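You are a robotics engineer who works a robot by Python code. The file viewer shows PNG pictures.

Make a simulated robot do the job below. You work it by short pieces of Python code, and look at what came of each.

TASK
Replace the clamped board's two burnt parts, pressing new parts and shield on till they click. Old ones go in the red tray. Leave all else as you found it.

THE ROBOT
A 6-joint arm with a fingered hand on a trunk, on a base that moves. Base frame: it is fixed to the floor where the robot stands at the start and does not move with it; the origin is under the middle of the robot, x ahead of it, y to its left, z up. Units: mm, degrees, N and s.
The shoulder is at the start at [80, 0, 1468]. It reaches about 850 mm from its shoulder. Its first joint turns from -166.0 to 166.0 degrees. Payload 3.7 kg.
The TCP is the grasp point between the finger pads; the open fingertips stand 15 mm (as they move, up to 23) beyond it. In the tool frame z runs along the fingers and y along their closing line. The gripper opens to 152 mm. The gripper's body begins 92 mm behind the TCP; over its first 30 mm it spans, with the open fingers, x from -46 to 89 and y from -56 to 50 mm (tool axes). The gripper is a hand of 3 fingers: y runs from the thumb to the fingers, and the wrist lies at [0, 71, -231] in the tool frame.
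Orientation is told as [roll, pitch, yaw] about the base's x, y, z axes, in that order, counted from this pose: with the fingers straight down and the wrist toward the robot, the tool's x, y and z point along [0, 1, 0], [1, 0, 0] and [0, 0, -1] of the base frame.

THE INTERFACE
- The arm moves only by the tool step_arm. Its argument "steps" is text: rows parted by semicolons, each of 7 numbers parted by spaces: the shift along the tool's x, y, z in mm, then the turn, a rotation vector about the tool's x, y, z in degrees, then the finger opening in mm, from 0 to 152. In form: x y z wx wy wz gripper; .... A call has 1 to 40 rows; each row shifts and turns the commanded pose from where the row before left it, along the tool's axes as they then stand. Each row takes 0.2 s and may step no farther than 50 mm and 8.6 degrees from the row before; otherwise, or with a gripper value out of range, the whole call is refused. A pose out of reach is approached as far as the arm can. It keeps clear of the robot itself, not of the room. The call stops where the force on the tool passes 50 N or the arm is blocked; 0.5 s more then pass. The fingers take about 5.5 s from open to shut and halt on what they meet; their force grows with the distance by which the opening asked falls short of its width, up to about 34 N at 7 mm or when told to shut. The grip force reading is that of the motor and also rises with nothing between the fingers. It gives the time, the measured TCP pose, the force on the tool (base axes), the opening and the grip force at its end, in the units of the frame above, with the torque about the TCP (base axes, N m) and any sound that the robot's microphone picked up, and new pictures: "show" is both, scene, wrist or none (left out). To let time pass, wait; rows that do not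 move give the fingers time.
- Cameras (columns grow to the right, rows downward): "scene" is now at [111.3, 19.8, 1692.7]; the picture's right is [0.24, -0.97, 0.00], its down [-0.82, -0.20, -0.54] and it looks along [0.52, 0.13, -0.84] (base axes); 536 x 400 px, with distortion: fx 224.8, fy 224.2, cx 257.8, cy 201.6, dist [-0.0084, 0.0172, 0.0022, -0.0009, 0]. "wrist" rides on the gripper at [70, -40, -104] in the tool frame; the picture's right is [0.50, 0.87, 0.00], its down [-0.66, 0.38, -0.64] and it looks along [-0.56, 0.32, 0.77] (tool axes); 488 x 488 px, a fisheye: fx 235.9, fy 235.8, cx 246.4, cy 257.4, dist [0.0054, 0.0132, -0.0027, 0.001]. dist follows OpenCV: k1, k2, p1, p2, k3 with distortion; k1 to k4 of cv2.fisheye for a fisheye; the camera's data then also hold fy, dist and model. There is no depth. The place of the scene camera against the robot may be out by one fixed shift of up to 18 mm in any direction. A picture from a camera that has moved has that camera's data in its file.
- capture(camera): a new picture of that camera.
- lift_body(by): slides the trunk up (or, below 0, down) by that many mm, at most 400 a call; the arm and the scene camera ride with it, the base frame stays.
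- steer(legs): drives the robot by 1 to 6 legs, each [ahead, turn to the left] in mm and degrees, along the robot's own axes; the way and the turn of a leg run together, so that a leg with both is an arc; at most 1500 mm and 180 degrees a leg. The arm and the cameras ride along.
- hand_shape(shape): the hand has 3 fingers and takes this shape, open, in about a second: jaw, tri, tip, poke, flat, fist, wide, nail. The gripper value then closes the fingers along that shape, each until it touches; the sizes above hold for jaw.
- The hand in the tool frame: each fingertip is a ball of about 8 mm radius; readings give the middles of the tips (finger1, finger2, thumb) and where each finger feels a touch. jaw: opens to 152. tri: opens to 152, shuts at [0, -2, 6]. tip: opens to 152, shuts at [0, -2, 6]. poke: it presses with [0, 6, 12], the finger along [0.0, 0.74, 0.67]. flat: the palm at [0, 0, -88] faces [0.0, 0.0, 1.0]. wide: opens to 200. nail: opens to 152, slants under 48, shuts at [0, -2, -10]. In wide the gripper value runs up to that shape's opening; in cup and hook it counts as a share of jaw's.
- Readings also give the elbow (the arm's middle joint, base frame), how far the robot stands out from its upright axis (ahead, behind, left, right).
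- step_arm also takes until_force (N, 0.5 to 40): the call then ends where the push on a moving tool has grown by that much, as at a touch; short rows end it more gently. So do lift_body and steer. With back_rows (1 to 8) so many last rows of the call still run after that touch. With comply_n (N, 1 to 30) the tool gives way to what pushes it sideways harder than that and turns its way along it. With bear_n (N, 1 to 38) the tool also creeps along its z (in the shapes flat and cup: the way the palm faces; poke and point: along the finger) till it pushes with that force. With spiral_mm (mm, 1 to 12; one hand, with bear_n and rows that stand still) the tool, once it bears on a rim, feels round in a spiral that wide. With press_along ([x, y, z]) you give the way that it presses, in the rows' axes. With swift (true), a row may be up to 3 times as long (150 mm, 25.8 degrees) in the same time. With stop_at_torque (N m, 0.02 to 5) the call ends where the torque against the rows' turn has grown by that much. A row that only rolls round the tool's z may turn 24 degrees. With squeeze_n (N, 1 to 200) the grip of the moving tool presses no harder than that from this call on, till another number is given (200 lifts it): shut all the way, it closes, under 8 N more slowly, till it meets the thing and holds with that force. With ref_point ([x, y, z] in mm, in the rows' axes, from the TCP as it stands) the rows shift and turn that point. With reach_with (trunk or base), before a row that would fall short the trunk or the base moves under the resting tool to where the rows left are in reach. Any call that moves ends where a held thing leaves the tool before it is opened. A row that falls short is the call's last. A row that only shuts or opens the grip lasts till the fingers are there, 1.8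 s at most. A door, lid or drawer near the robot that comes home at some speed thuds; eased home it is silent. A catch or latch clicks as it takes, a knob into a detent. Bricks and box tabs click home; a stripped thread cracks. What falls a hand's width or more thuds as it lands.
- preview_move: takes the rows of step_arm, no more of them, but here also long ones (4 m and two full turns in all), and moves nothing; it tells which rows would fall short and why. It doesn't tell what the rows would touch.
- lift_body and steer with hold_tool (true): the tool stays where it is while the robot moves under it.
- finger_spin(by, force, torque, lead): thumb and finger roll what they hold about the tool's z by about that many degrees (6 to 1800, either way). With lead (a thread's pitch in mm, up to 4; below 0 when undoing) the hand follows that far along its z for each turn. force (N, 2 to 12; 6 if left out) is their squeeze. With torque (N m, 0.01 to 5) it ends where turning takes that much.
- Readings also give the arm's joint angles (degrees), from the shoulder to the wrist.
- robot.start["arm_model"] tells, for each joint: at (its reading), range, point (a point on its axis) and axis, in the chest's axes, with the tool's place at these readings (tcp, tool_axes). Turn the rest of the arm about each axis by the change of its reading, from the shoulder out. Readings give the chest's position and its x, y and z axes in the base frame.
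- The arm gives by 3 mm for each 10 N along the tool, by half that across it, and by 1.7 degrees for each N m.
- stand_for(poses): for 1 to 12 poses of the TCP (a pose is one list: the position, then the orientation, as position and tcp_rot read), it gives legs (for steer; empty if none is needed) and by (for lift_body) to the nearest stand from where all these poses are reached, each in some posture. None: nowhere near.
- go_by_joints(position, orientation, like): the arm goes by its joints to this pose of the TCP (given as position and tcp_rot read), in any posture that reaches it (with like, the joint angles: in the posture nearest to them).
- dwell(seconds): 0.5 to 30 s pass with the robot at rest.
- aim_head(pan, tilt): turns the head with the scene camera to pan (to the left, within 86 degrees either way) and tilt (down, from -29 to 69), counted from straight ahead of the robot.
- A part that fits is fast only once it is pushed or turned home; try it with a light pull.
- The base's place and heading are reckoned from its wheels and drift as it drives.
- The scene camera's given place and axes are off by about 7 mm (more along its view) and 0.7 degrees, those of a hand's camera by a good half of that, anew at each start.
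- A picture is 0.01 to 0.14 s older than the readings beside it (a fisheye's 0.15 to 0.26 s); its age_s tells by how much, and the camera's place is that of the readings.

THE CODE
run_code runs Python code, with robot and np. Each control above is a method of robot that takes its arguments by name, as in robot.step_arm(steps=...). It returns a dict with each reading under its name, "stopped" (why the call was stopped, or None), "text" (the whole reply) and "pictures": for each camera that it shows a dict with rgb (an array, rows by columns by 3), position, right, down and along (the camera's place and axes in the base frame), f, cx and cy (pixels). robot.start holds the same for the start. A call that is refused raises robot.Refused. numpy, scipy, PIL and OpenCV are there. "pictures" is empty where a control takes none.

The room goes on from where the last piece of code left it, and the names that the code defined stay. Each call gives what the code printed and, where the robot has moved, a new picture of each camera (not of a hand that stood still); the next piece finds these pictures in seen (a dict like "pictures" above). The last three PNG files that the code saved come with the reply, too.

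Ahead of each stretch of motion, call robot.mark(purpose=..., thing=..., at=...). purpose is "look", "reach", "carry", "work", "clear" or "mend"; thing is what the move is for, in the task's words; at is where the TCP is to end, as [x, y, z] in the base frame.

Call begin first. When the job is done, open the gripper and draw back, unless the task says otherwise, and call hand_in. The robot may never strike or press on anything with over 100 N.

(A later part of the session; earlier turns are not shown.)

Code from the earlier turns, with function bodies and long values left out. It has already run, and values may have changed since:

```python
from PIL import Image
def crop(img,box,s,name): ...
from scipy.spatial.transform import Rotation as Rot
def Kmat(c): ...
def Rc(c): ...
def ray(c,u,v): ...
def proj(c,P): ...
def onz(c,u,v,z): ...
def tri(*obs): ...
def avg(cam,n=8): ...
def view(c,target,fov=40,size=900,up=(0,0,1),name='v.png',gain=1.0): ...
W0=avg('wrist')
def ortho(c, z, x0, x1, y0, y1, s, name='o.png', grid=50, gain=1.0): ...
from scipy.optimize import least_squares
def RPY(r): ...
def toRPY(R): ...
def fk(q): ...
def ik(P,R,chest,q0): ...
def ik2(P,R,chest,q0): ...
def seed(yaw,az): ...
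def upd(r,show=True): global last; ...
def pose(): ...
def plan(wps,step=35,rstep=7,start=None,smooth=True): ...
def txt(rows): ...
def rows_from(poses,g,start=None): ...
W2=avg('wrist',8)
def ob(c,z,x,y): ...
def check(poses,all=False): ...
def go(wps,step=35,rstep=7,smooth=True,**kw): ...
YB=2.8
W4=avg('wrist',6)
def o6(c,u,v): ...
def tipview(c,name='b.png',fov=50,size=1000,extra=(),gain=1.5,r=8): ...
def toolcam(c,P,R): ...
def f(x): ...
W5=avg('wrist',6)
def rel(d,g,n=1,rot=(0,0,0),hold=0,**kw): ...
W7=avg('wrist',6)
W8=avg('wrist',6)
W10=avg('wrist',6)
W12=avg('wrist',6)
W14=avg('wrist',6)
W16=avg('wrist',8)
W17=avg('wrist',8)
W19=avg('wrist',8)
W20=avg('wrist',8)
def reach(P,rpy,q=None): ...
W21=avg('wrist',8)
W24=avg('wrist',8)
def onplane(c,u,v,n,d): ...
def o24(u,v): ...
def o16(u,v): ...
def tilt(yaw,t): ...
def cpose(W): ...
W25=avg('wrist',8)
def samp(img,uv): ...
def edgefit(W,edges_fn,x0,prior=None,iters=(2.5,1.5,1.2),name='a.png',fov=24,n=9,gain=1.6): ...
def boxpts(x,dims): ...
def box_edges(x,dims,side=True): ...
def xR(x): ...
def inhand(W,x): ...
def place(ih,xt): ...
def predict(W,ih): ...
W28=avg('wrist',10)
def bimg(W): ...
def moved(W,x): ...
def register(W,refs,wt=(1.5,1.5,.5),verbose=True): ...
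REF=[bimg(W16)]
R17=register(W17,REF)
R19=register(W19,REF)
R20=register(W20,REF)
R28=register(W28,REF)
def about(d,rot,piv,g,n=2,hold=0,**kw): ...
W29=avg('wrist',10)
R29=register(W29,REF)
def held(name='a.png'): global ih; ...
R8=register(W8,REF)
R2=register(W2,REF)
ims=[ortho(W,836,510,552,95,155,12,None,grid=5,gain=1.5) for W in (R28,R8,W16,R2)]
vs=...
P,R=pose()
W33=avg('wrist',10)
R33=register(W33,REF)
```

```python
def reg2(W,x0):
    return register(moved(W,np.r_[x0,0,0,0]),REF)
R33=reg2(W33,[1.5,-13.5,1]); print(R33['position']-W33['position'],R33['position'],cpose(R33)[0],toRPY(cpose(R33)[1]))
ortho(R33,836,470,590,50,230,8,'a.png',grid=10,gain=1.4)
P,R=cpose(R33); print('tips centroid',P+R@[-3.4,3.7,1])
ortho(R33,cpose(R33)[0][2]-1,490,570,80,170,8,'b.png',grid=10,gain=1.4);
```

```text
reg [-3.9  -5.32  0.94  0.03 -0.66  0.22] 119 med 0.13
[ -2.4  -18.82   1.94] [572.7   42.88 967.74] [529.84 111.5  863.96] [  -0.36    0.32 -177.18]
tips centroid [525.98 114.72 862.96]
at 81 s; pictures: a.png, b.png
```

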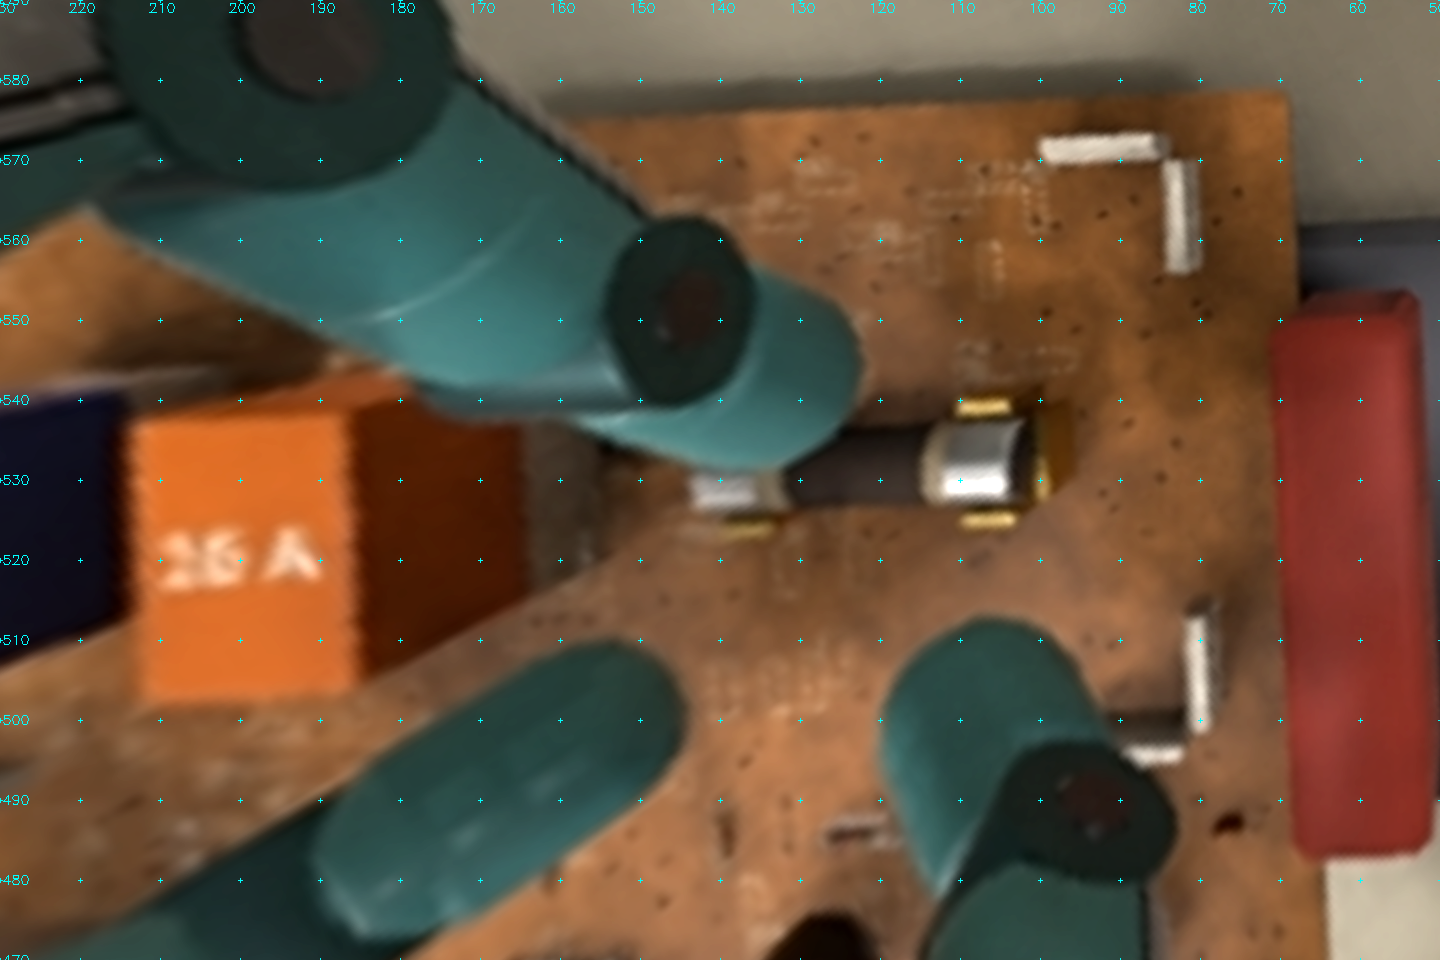

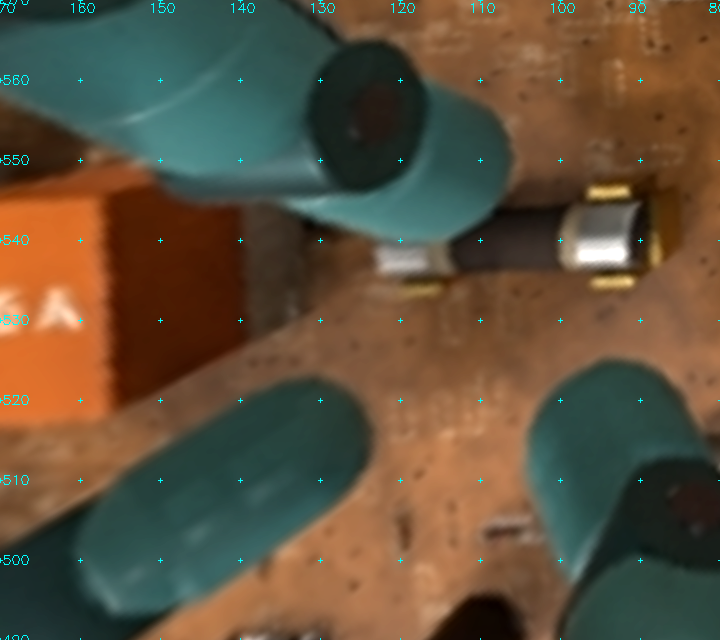

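```python
REF.append(bimg(R33))
pairs=[(W16,W16),(W17,R17),(W19,R19),(W20,R20),(W8,R8),(W2,R2),(W28,R28),(W29,R29),(W33,R33)]
for W in (W4,W5,W7,W10,W12): pairs.append((W,register(W,REF)))
R4,R5,R7,R10,R12=[p[1] for p in pairs[-5:]]
for W in (W24,W25):
    try: pairs.append((W,reg2(W,[-9,3,0])))
    except Exception as e: print(e)
def f(x):
    r=[]
    for W,Rg_ in pairs:
        P,R=cpose(W); Q=Rot.from_rotvec(np.radians(x[6:9])).as_matrix(); c0=np.array([530,170,824])
        r+=list(Q@(P+R@x[:3]-c0)+c0+x[3:6]-Rg_['position'])
        r+=list(4*np.degrees(Rot.from_matrix(Q@Rc(W)@Rot.from_rotvec(np.radians(x[9:12])).as_matrix()@Rc(Rg_).T).as_rotvec()))
    return np.r_[r,(x[2]+110)/2,x[6:]/0.6]
s=least_squares(f,np.r_[80,-49,-110,np.zeros(9)],loss='soft_l1'); print(s.x); print(s.fun[:-7].reshape(-1,6).round(1))
```

```text
reg [-1.24  0.3   0.83  0.07 -0.04  0.12] 37 med 0.06
reg [-0.59  0.21  0.58  0.07 -0.06  0.04] 57 med 0.09
reg [-0.91  0.24  0.61 -0.   -0.4   0.08] 29 med 0.05
reg [-0.46 -0.04  0.54  0.02 -0.05  0.1 ] 67 med 0.05
reg [ 0.79  1.43 -0.41 -0.1  -0.01  0.05] 177 med 0.05
reg [-1.13 -7.32 -5.15 -0.   -0.   -0.01] 2 med 0.02
reg [-0.2   3.46  0.6   0.12  0.39  0.03] 107 med 0.09
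[  80.51  -47.58 -108.91  -10.05   -8.77   -4.63   -0.34   -0.2     0.02    0.1    -0.32   -0.27]
[[-0.5  0.3 -0.   0.2 -0.2  0.1]
 [ 0.6 -0.3  0.2 -0.7 -0.3  0.2]
 [ 0.2 -0.1  1.2 -0.3 -0.   0.1]
 [ 0.5 -1.4  2.5  0.2  0.7  0.2]
 [-0.8  0.2 -1.4  0.5 -0.2 -0. ]
 [ 0.5  0.8 -2.1  0.8 -0.2  0.3]
 [ 0.1 -0.4 -0.  -1.9 -0.4 -0.1]
 [-0.  -0.3  0.1 -0.2  0.2  0.3]
 [-0.1  0.7 -0.9 -0.9  0.2 -0.8]
 [ 0.6  0.2 -0.6 -0.  -0.1 -0.4]
 [ 0.   0.1 -0.3 -0.   0.  -0.1]
 [ 0.4  0.1 -0.3  0.3  1.4 -0.2]
 [-0.1  0.4 -0.2  0.2 -0.  -0.3]
 [-1.4 -1.1  0.8  0.7 -0.2 -0.1]
 [ 0.2  9.4  4.  -0.7  0.8  0.1]
 [-1.4 -2.2  0.2 -1.2 -0.8  0.2]]
at 81 s; pictures: none, as the robot has not moved
```

```python
CAMT=np.array([80.5,-47.6,-109.])
def tpose(W):
    R=cpose(W)[1]; return W['position']-R@CAMT,R
print(tpose(R33)[0])
FU=np.array([531.4,123.0,835.3])
d=np.array([524.9,122.7,0])-tpose(R33)[0]; d[2]=-4
P,R=pose()
robot.mark(purpose='reach',thing='burnt fuse',at=(P+d+[0,0,-15]).round(1).tolist())
rows=[np.r_[R.T@d,0,0,0,30]]+[np.r_[R.T@np.array([0,0,-z]),0,0,0,30] for z in (4,4,3,2,1.5,1.2,1.2,1.2,1.2)]
upd(robot.step_arm(steps=txt(rows),until_force=2))
W34=avg('wrist',10);R34=reg2(W34,[-2.4,-18.8,1.5]); print(tpose(R34)[0])
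ortho(R34,835,490,570,80,170,10,'a.png',grid=10,gain=1.4);v=tipview(W34)
```

```text
[521.76 121.65 858.99]
{'stopped': "stopped in row 9: the force on the tool changed by as much as was asked; the commanded pose now lies on the row's line, as far along as the tool got", 'time_s': 82.9, 'position': [533.7, 130.9, 845.0], 'tcp_rot': [-0.1, -0.4, -177.3], 'ft_force': [-0.3, 0.3, 0.7], 'ft_torque': [-0.03, 0.01, 0.02], 'gripper_width': 30.4, 'gripper_force': 0.1}
   shape: jaw | fingertips: [[20.2, 10.8, 6.0], [-19.4, 12.0, 5.4], [-0.1, -22.8, 6.2]] | touch: [[20.4, 7.8, 16.0], -, -] | joint angles: [11.2, 1.1, 0.0, 103.0, 8.6, -65.3, 167.2] | joints allow a turn about the tool's z of: [0.0, -100.0] | chest position: [82.9, 172.9, 1385.0] | stopped in row 9: the force on the tool changed by as much as was asked; the commanded pose now lies on the row's line, as far along as the tool got
reg [ 0.12 -0.38 -2.27  0.17 -0.38 -0.06] 189 med 0.13
[524.3  122.25 838.21]
at 83 s; pictures: scene, wrist, a.png, b.png
```

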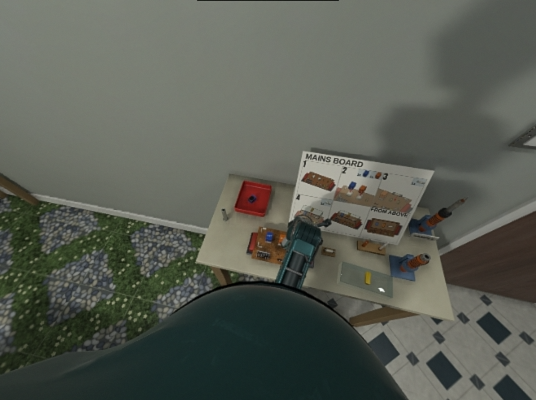

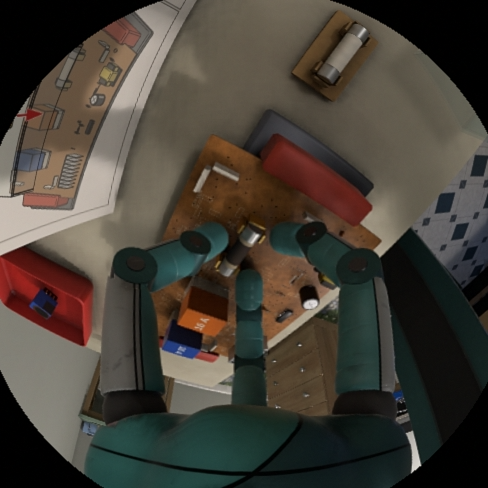

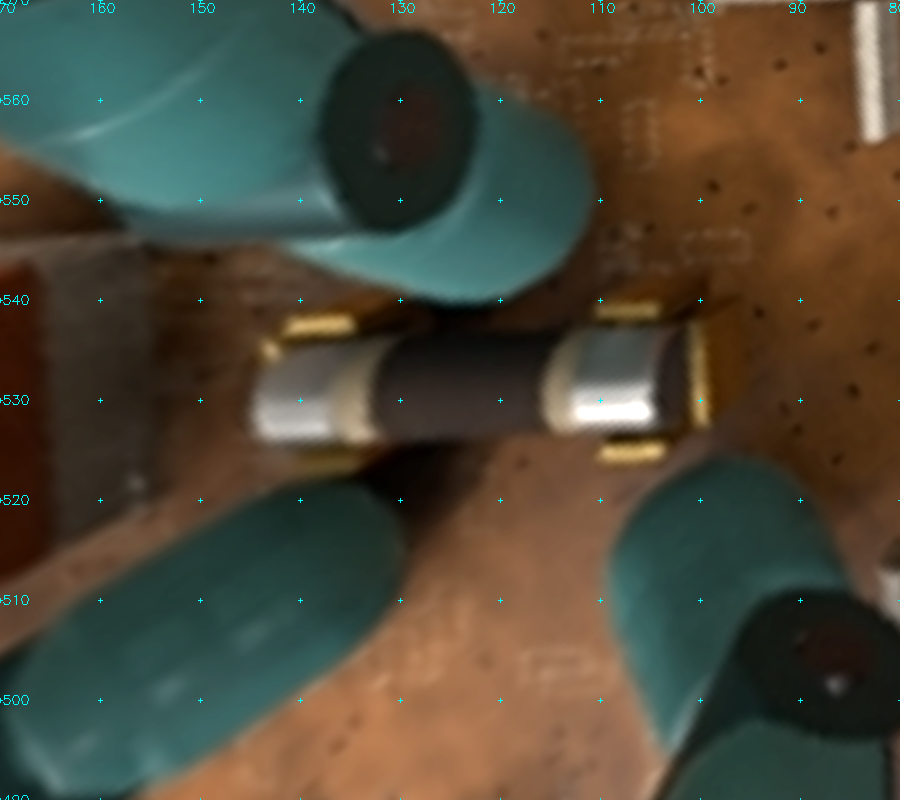

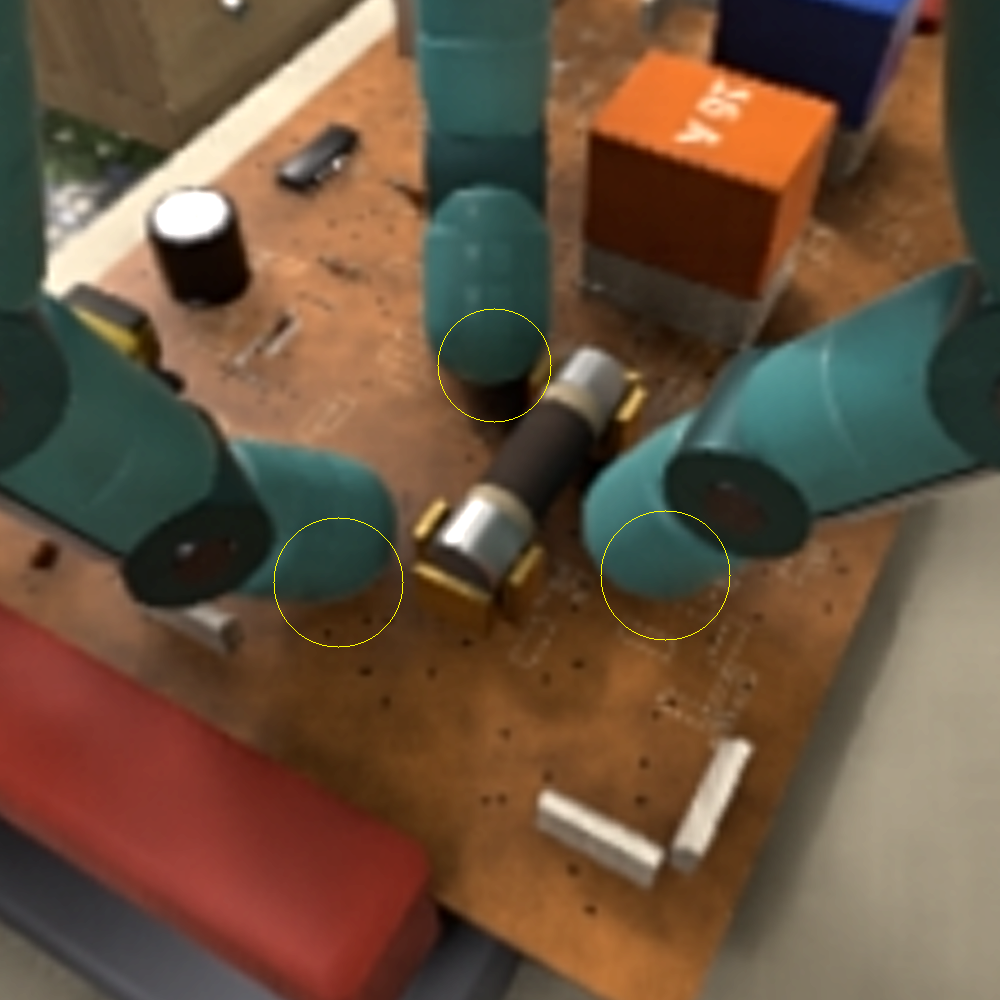

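```python
P,R=pose()
rows=[np.r_[R.T@np.array([-1.0,1.0,0.4]),0,0,0,0]]+[[0]*7]*4
upd(robot.step_arm(steps=txt(rows),squeeze_n=20))
W35=avg('wrist',10);R35=reg2(W35,[-2.4,-18.8,0]); print(tpose(R35)[0])
ortho(R35,835,490,570,80,170,10,'a.png',grid=10,gain=1.4);v=tipview(W35,fov=36)
```

```text
{'stopped': None, 'time_s': 84.4, 'position': [530.0, 129.2, 845.7], 'tcp_rot': [0.1, -0.2, -177.3], 'ft_force': [-1.2, -2.0, 4.5], 'ft_torque': [-0.05, 0.06, -0.04], 'gripper_width': 13.8, 'gripper_force': 14.7}
   mean force: [-0.76, -1.09, 3.37] | shape: jaw | fingertips: [[10.3, 5.4, 8.0], [-15.2, 8.2, 6.1], [-0.2, -20.7, 6.7]] | touch: [[9.9, 1.8, 13.5], -, [0.3, -12.3, 8.5]] | joint angles: [11.1, 1.0, 0.0, 103.4, 8.2, -65.5, 167.3] | joints allow a turn about the tool's z of: [0.0, -100.0] | chest position: [81.6, 172.0, 1384.3]
reg [-1.52 -0.7   0.65 -0.01 -0.58 -0.04] 168 med 0.13
[522.56 121.32 839.95]
at 84 s; pictures: scene, wrist, a.png, b.png
```

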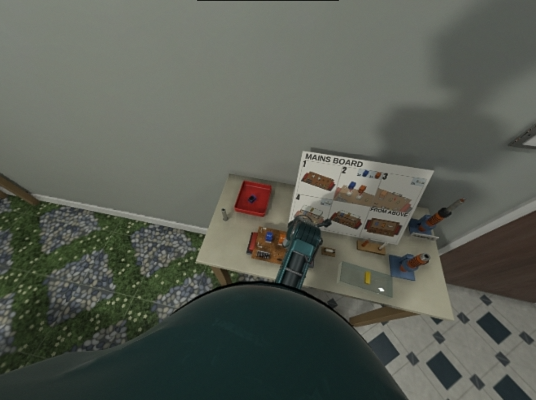

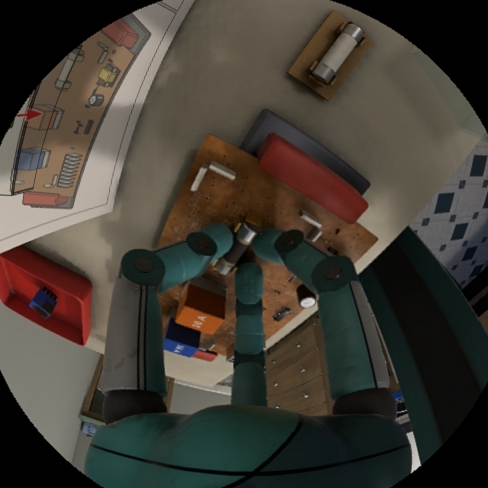

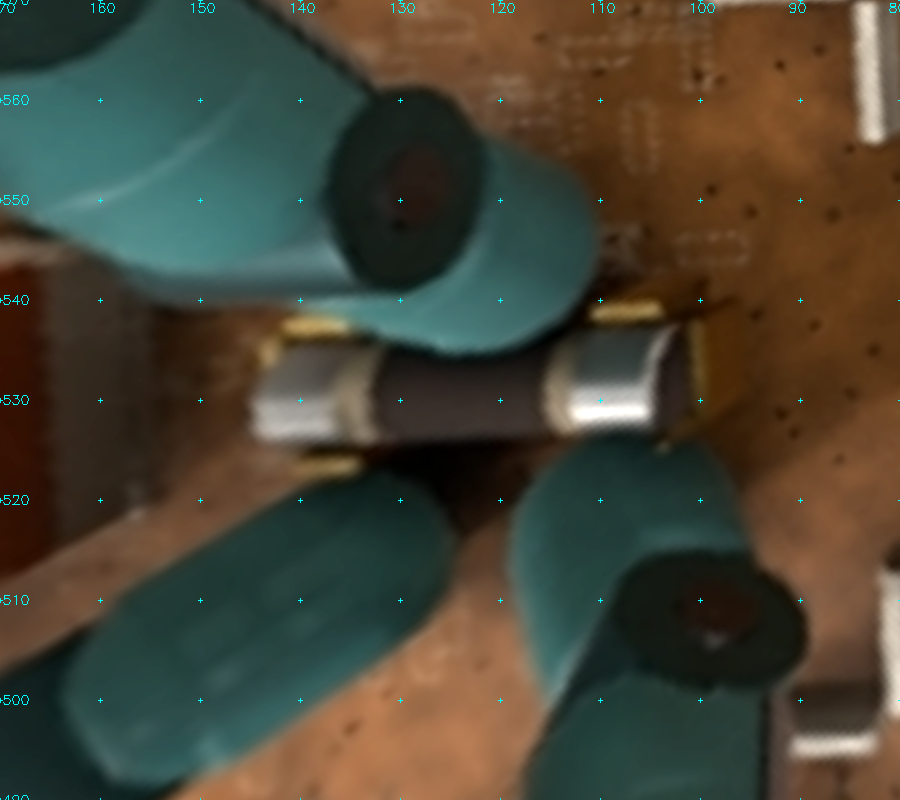

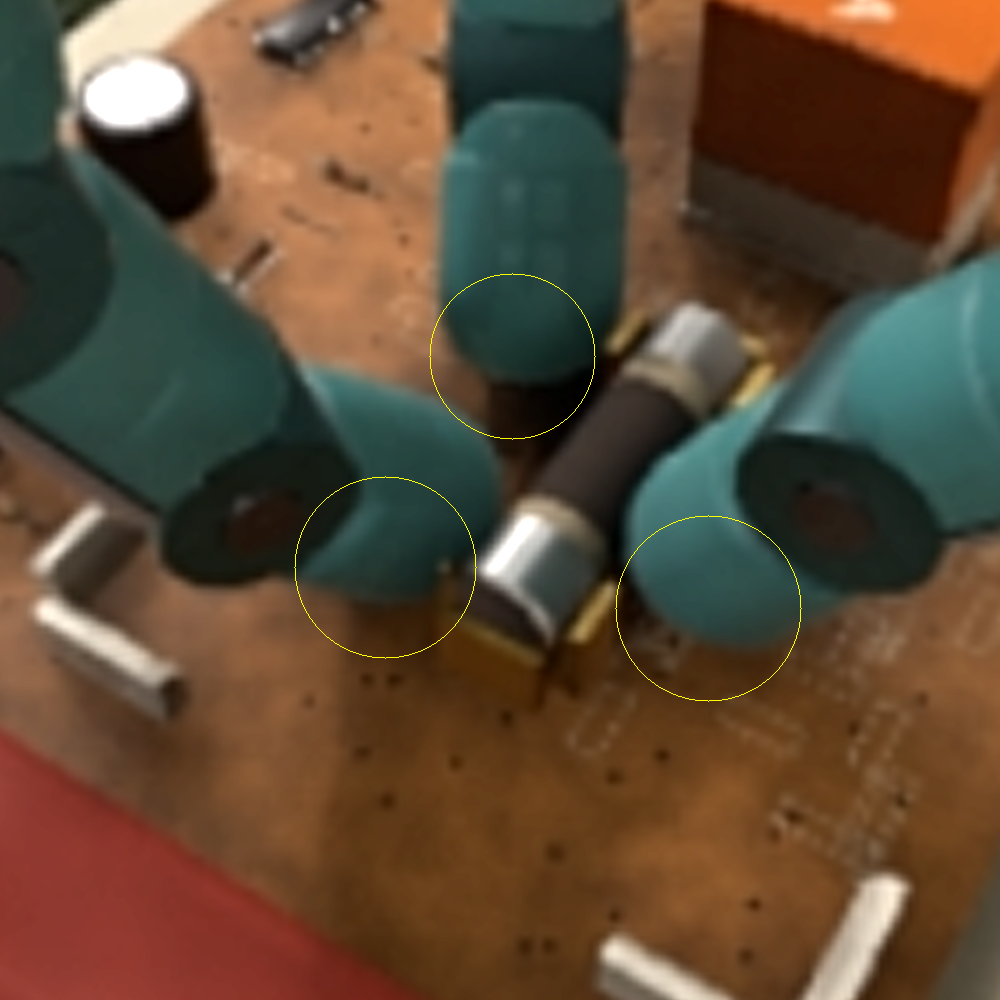

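```python
upd(robot.dwell(seconds=0.8))
W36=avg('wrist',10);R36=reg2(W36,[-2.4,-18.8,0]); print(tpose(R36)[0])
ortho(R36,834,490,570,80,170,10,'a.png',grid=10,gain=1.4);v=tipview(W36,fov=36)
```

```text
{'stopped': None, 'time_s': 85.3, 'position': [534.2, 130.4, 844.7], 'tcp_rot': [-0.1, -0.3, -177.3], 'ft_force': [0.9, -1.4, 3.9], 'ft_torque': [0.01, 0.03, -0.04], 'gripper_width': 14.6, 'gripper_force': 20.0}
   mean force: [1.47, -2.4, 3.36] | shape: jaw | fingertips: [[3.5, 1.4, 3.1], [-6.9, 4.7, 1.6], [0.2, -15.2, 4.5]] | touch: [-, -, [0.0, -11.0, 6.7]] | joint angles: [11.1, 1.1, 0.0, 103.2, 8.5, -65.3, 167.3] | chest position: [82.8, 172.4, 1386.2]
reg [ 0.94  0.38 -1.36 -0.02 -0.62 -0.02] 189 med 0.12
[524.81 121.92 839.26]
at 85 s; pictures: scene, wrist, a.png, b.png
```

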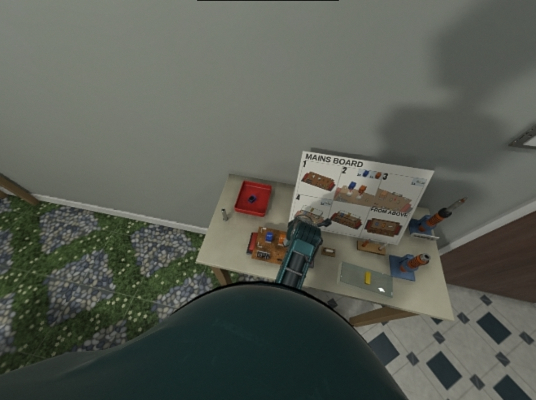

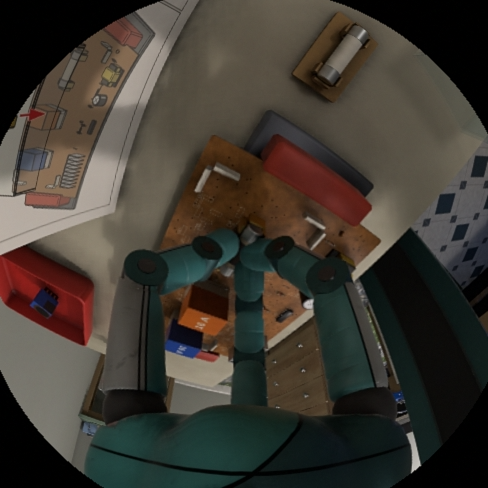

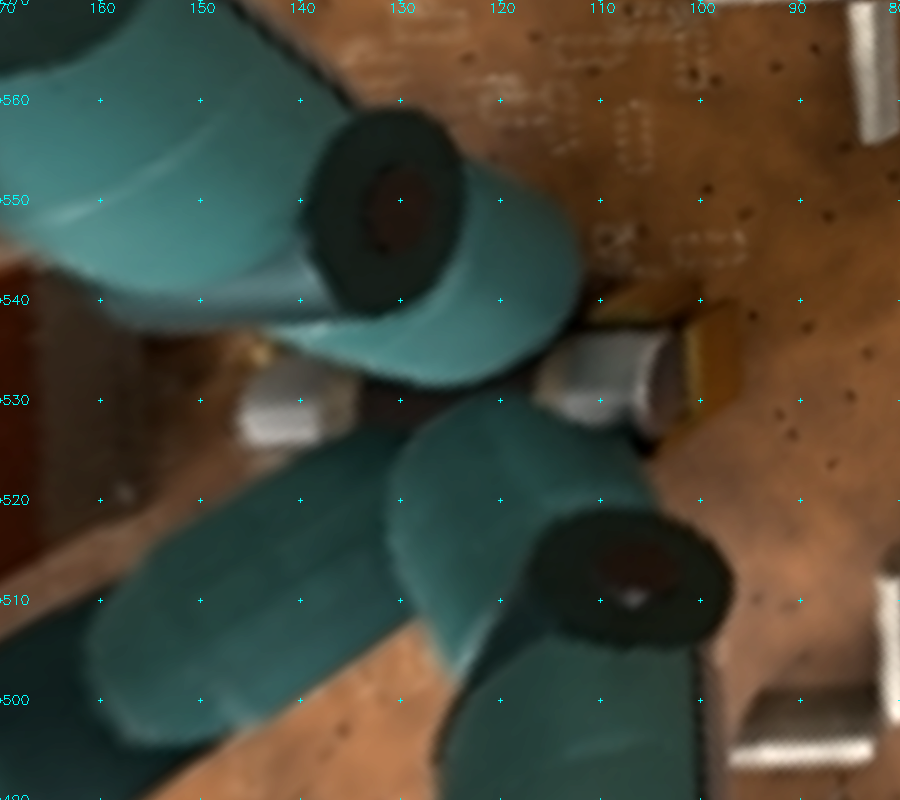

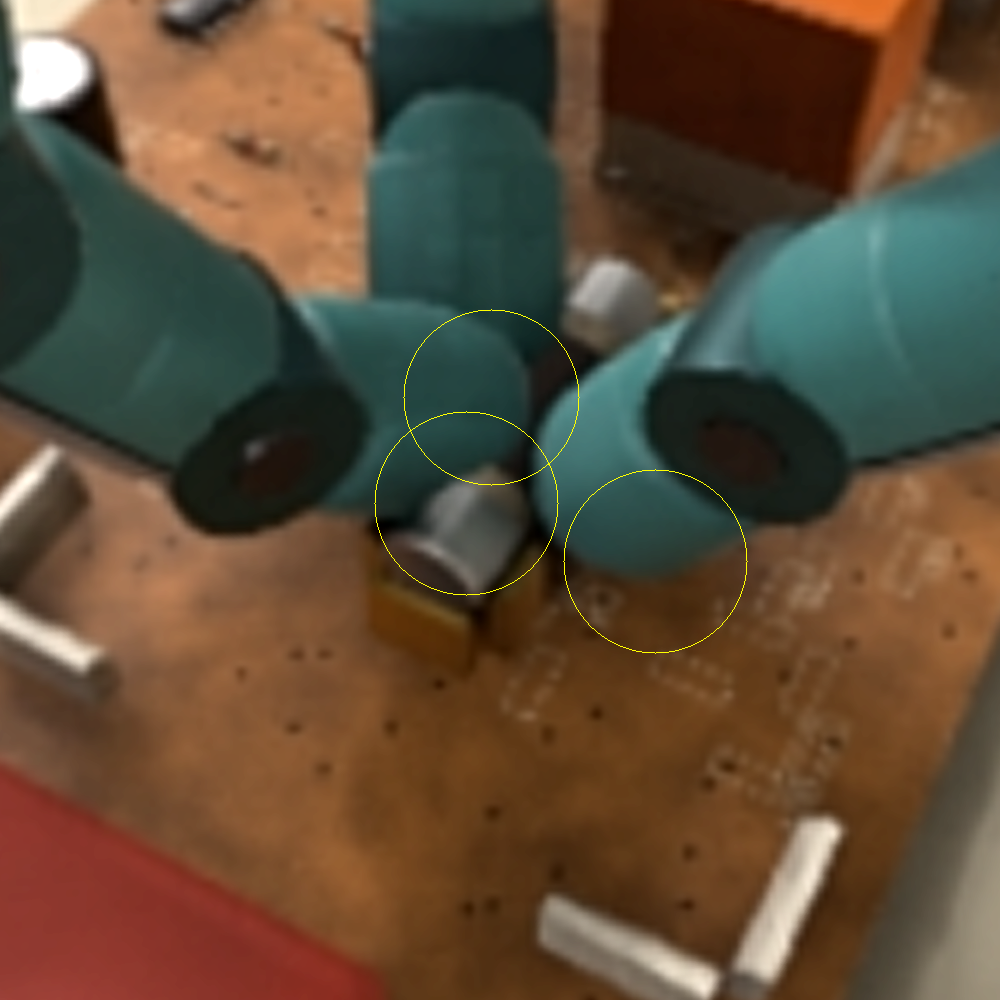

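```python
robot.mark(purpose='work',thing='burnt fuse',at=[534,130.5,853])
rel([0,0,8],0,n=5,hold=2)
W37=avg('wrist',10);R37=reg2(W37,[-2.4,-18.8,0]); print(tpose(R37)[0])
ortho(R37,834,490,570,80,170,10,'a.png',grid=10,gain=1.4);v=tipview(W37,fov=36)
```

```text
{'stopped': None, 'time_s': 87.0, 'position': [532.1, 131.7, 853.1], 'tcp_rot': [-0.3, -0.4, -177.2], 'ft_force': [-1.7, 0.2, 0.7], 'ft_torque': [0.05, -0.02, -0.01], 'gripper_width': 12.2, 'gripper_force': 5.2}
   mean force: [-0.32, 0.22, -1.97] | shape: jaw | fingertips: [[5.4, 3.0, 4.6], [-9.7, 4.8, 4.2], [0.0, -13.4, 4.9]] | touch: [[3.2, -0.3, 11.0], -, [0.5, -10.5, 9.7]] | joint angles: [11.1, 1.2, 0.0, 104.6, 8.4, -66.9, 167.7] | joints allow a turn about the tool's z of: [0.0, -90.0] | chest position: [82.8, 172.7, 1386.2]
reg [-0.46 -0.35  0.07 -0.05 -0.43 -0.1 ] 207 med 0.11
[523.55 123.12 846.55]
at 87 s; pictures: scene, wrist, a.png, b.png
```

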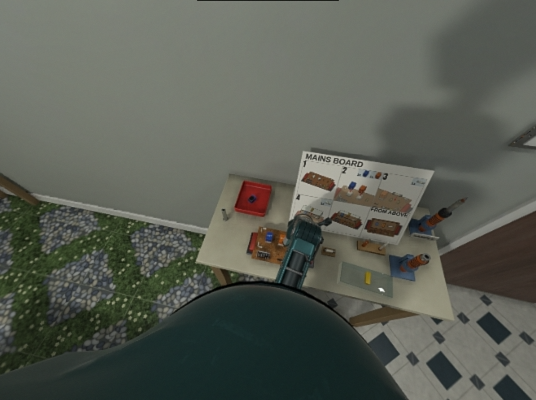

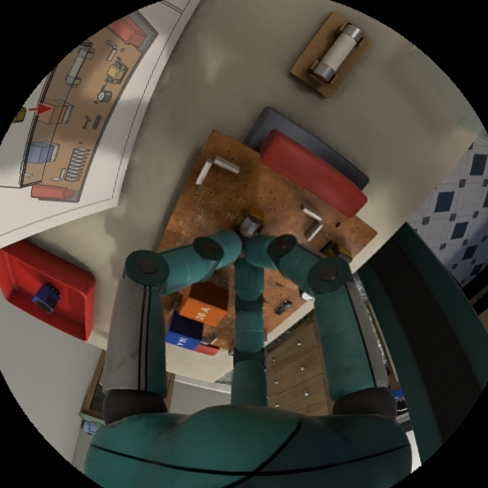

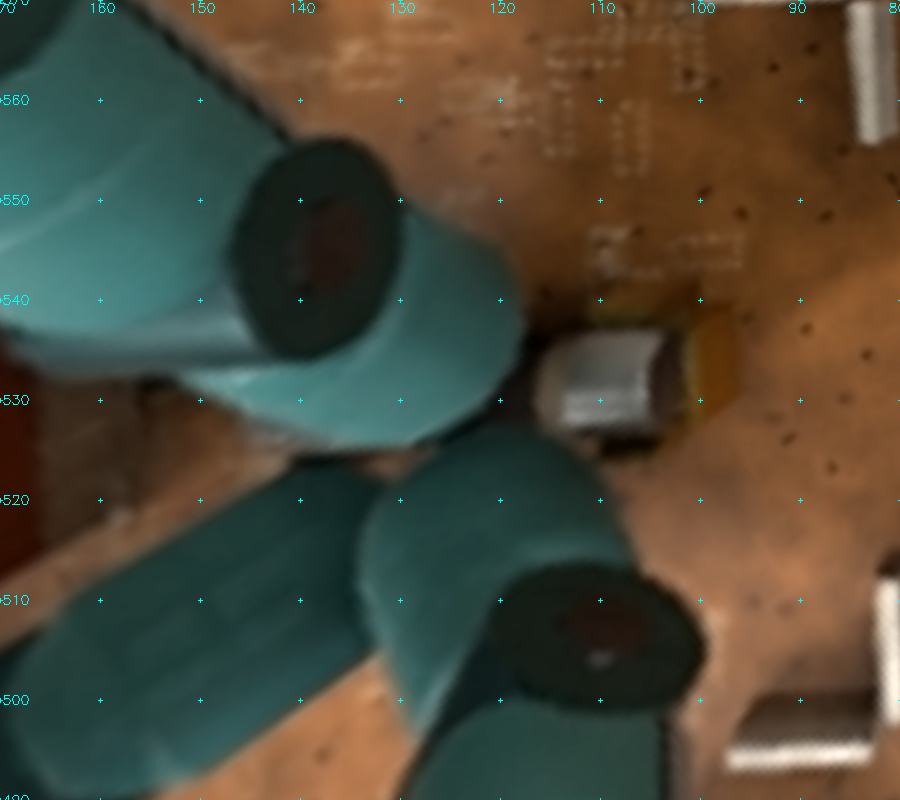

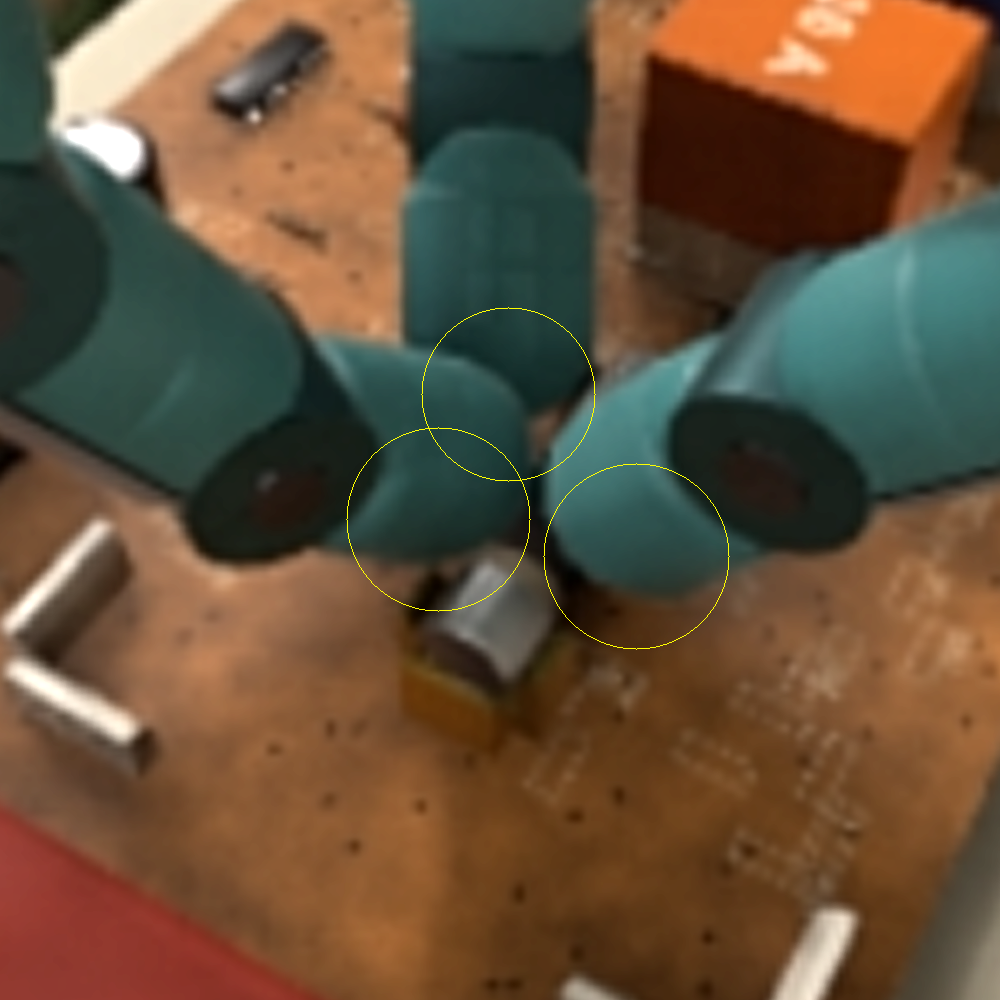

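```python
robot.mark(purpose='mend',thing='burnt fuse',at=[533,131,884])
rel([0.5,0,31],30,n=3)
upd(robot.hand_shape(shape='nail'))
upd(robot.step_arm(steps='0 0 0 0 0 0 28; 0 0 0 0 0 0 28'))
W38=avg('wrist',6);v=tipview(W38,fov=60)
```

```text
{'stopped': None, 'time_s': 88.0, 'position': [532.0, 131.0, 883.8], 'tcp_rot': [-0.3, -0.3, -177.2], 'ft_force': [-0.7, -0.3, 0.8], 'ft_torque': [0.02, -0.01, 0.01], 'gripper_width': 29.7, 'gripper_force': 0.1}
   shape: jaw | fingertips: [[19.9, 10.7, 5.8], [-19.8, 10.8, 6.7], [-0.4, -25.0, 5.9]] | joint angles: [10.9, 2.2, 0.0, 110.3, 7.9, -73.4, 168.8] | joints allow a turn about the tool's z of: [0.0, -80.0] | chest position: [83.1, 172.7, 1386.1]
{'stopped': None, 'time_s': 88.9, 'position': [531.9, 131.0, 883.8], 'tcp_rot': [-0.3, -0.4, -177.2], 'ft_force': [0.9, -0.3, 0.5], 'ft_torque': [0.01, 0.01, -0.02], 'gripper_width': 140.9, 'gripper_force': 0.0}
   shape: nail | fingertips: [[72.1, 41.5, 6.6], [-71.4, 40.5, 6.1], [-0.4, -84.7, 6.5]] | joint angles: [10.9, 2.2, 0.0, 110.3, 8.0, -73.5, 168.8] | chest position: [83.1, 172.8, 1386.1]
{'stopped': None, 'time_s': 91.7, 'position': [531.9, 130.9, 883.7], 'tcp_rot': [-0.3, -0.4, -177.2], 'ft_force': [-0.1, -0.4, -0.6], 'ft_torque': [0.03, 0.0, -0.01], 'gripper_width': 28.9, 'gripper_force': 0.0}
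   mean force: [-0.09, -0.01, -0.13] | shape: nail | fingertips: [[19.3, 11.3, -10.4], [-19.5, 11.8, -10.0], [0.2, -24.7, -10.2]] | joint angles: [10.9, 2.2, 0.0, 110.3, 8.0, -73.5, 168.8] | joints allow a turn about the tool's z of: [0.0, -80.0] | chest position: [83.1, 172.8, 1386.1]
at 92 s; pictures: scene, wrist, b.png
```

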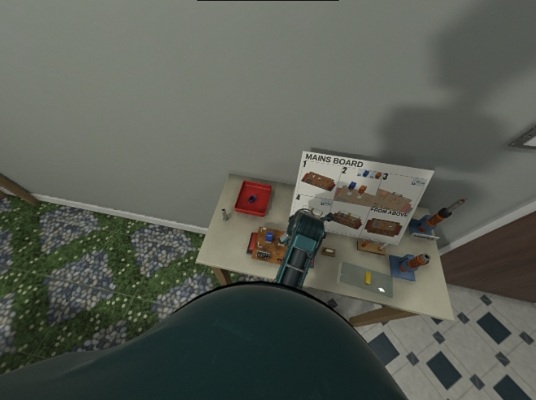

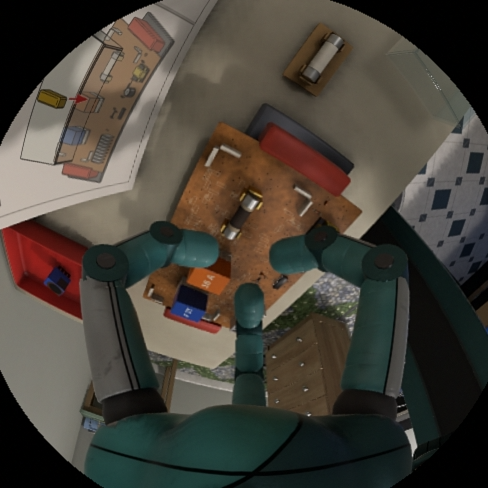

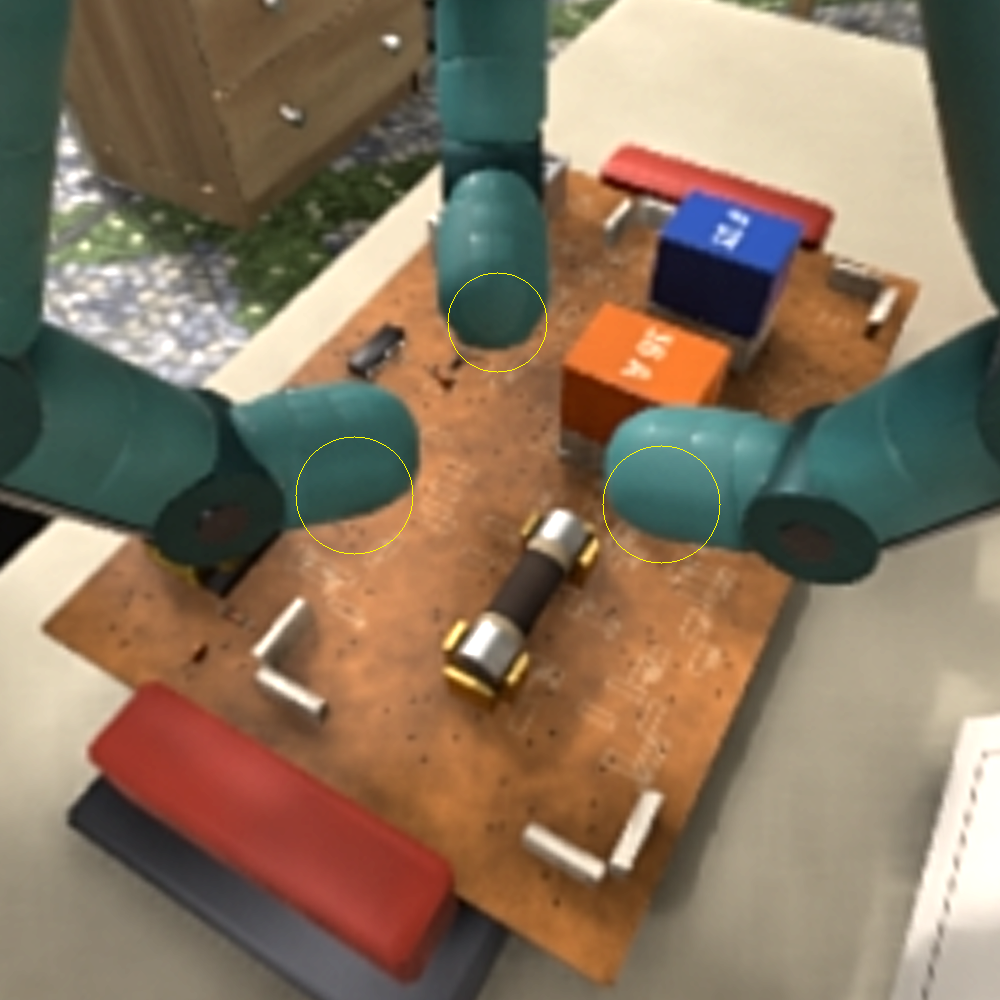

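```python
R38=reg2(W38,[-2.4,-18.8,0]); print(tpose(R38)[0]); REF.append(bimg(R38))
d=np.array([524.0,122.4,0])-tpose(R38)[0]; d[2]=-42
robot.mark(purpose='mend',thing='burnt fuse',at=(pose()[0]+d+[0,0,-12]).round(1).tolist())
go([(pose()[0]+d,[0,0,YB-180],28)],step=10)
W39=avg('wrist',6);R39=reg2(W39,[-2.4,-18.8,0]); print(tpose(R39)[0])
d=np.array([524.0,122.4,0])-tpose(R39)[0]; d[2]=-2
P,R=pose()
rows=[np.r_[R.T@d,0,0,0,28]]+[np.r_[R.T@np.array([0,0,-1.5]),0,0,0,28]]*9
upd(robot.step_arm(steps=txt(rows),until_force=2.5))
W40=avg('wrist',8);R40=reg2(W40,[-2.4,-18.8,0]); print(tpose(R40)[0])
ortho(R40,834,490,570,80,170,10,'a.png',grid=10,gain=1.4);v=tipview(W40,fov=50)
```

```text
reg [ 1.64  0.21  0.57  0.03 -0.29 -0.08] 328 med 0.09
[523.61 123.69 878.  ]
{'stopped': None, 'time_s': 93.1, 'position': [531.7, 130.5, 841.9], 'tcp_rot': [0.1, 0.1, -177.4], 'ft_force': [0.1, -0.5, -0.3], 'ft_torque': [0.0, -0.01, 0.02], 'gripper_width': 29.1, 'gripper_force': 0.1}
   shape: nail | fingertips: [[19.3, 11.3, -10.4], [-19.7, 11.4, -10.0], [0.0, -23.2, -9.8]] | joint angles: [11.0, 0.6, 0.0, 102.8, 8.3, -64.1, 167.2] | joints allow a turn about the tool's z of: [0.0, -100.0] | chest position: [83.0, 172.7, 1386.1]
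reg [ 1.02  0.    2.5  -0.02 -0.17 -0.01] 458 med 0.1
[523.41 122.07 838.93]
{'stopped': "stopped in row 10: the force on the tool changed by as much as was asked; the commanded pose now lies on the row's line, as far along as the tool got", 'time_s': 95.8, 'position': [534.9, 130.6, 829.1], 'tcp_rot': [0.2, 0.1, -177.4], 'ft_force': [0.3, 1.2, 0.1], 'ft_torque': [-0.05, 0.0, 0.03], 'gripper_width': 29.1, 'gripper_force': 0.0}
   shape: nail | fingertips: [[19.6, 11.5, -10.3], [-19.7, 11.4, -10.0], [0.0, -23.2, -9.8]] | touch: [[38.6, 22.1, -7.0], -, -] | joint angles: [10.9, 0.7, 0.0, 100.0, 8.4, -61.3, 166.8] | joints allow a turn about the tool's z of: [0.0, -100.0] | chest position: [82.9, 172.8, 1386.1] | stopped in row 10: the force on the tool changed by as much as was asked; the commanded pose now lies on the row's line, as far along as the tool got
reg [-0.08  0.27 -0.94  0.13 -0.43  0.  ] 308 med 0.1
[524.87 122.53 822.03]
at 96 s; pictures: scene, wrist, a.png, b.png
```

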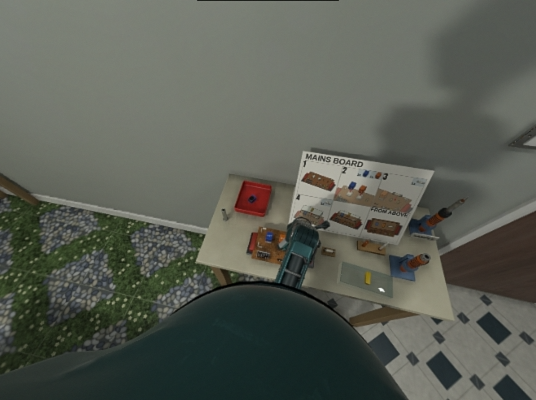

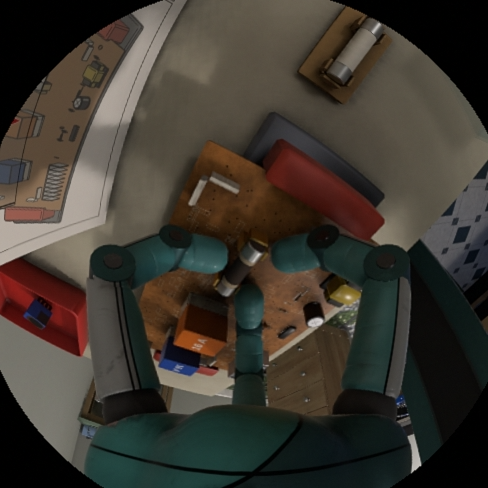

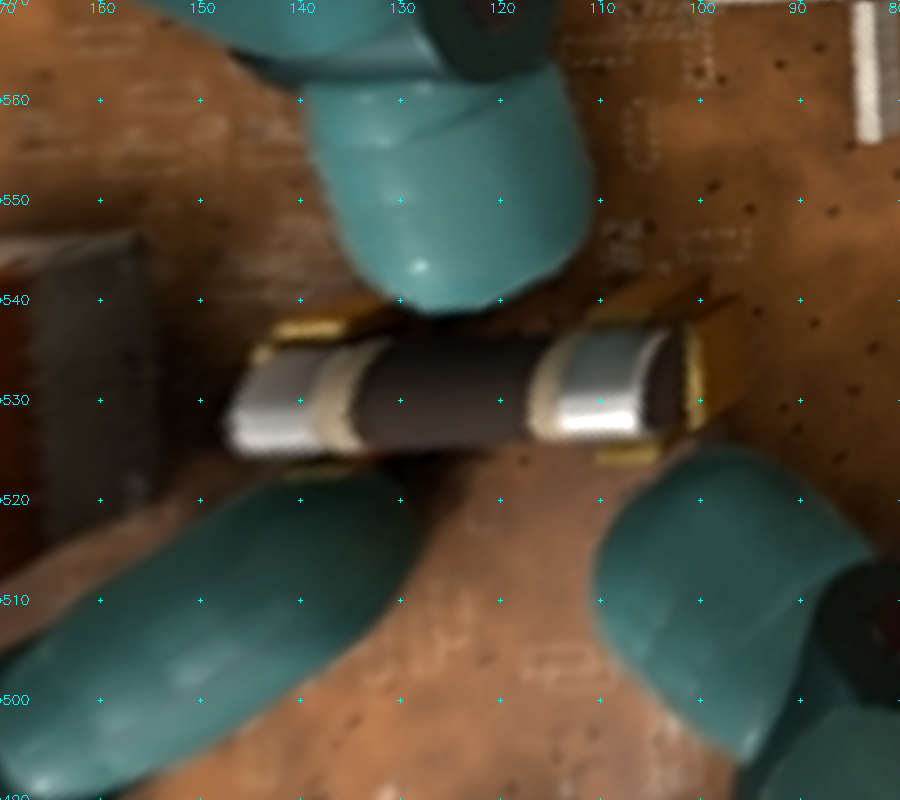

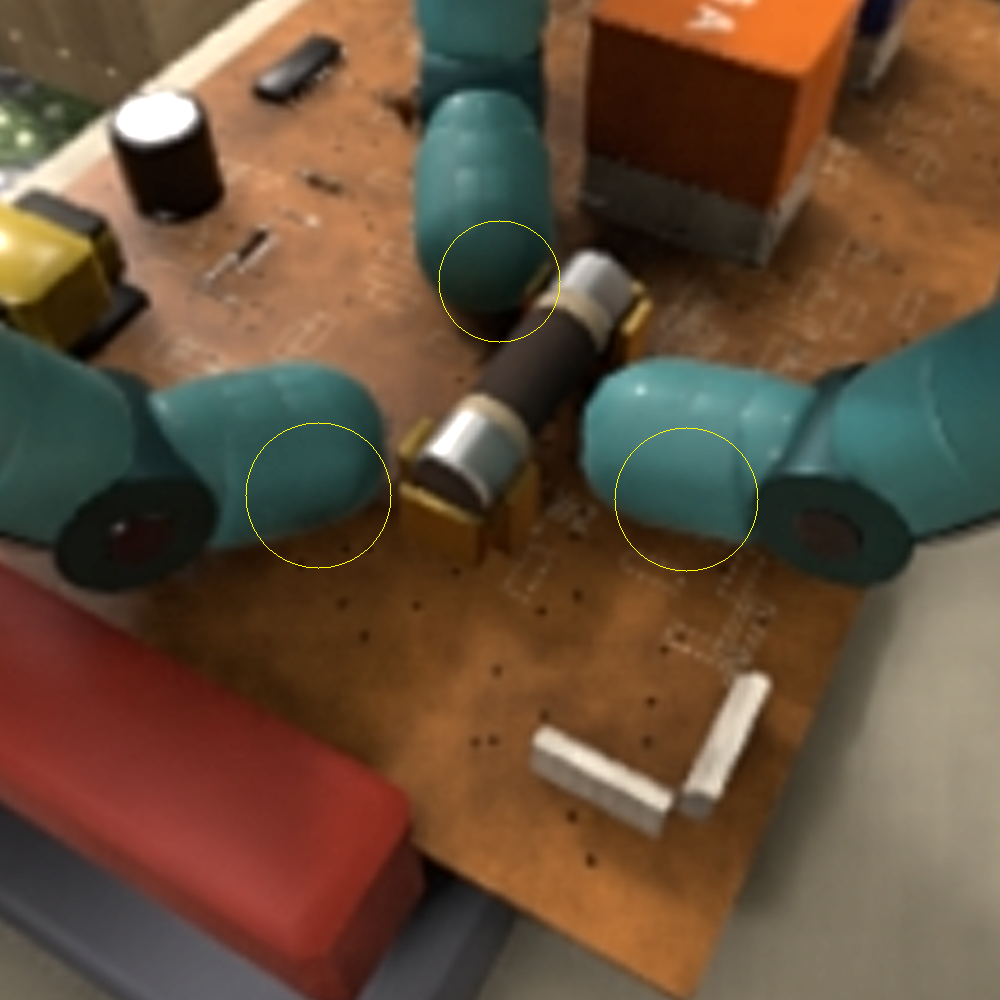

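```python
upd(robot.step_arm(steps='0 2.6 0.3 0 0 0 28; 0 0 0 0 0 0 28; 0 0 0 0 0 0 0; 0 0 0 0 0 0 0; 0 0 0 0 0 0 0; 0 0 0 0 0 0 0; 0 0 0 0 0 0 0',squeeze_n=6,bear_n=3))
W41=avg('wrist',8);R41=reg2(W41,[-2.4,-18.8,0]); print(tpose(R41)[0])
ortho(R41,834,490,570,80,170,10,'a.png',grid=10,gain=1.6);v=tipview(W41,fov=50,gain=2)
```

```text
{'stopped': None, 'time_s': 98.8, 'position': [532.3, 130.2, 826.9], 'tcp_rot': [0.2, 0.3, -177.3], 'ft_force': [0.1, -0.8, 3.3], 'ft_torque': [0.01, -0.04, -0.01], 'gripper_width': 9.6, 'gripper_force': 6.1}
   mean force: [0.07, -0.06, 2.18] | shape: nail | fingertips: [[7.2, 3.8, -10.4], [-6.2, 4.0, -10.3], [-0.1, -19.0, -10.1]] | touch: [[5.8, 2.2, -8.6], -, [0.1, -14.4, -9.2]] | joint angles: [11.0, 0.3, 0.0, 99.9, 8.5, -60.7, 166.7] | joints allow a turn about the tool's z of: [0.0, -100.0] | chest position: [82.6, 172.8, 1386.1]
reg [ 0.67  0.12 -1.1   0.07 -0.54 -0.05] 252 med 0.12
[522.79 122.54 819.77]
at 99 s; pictures: scene, wrist, a.png, b.png
```

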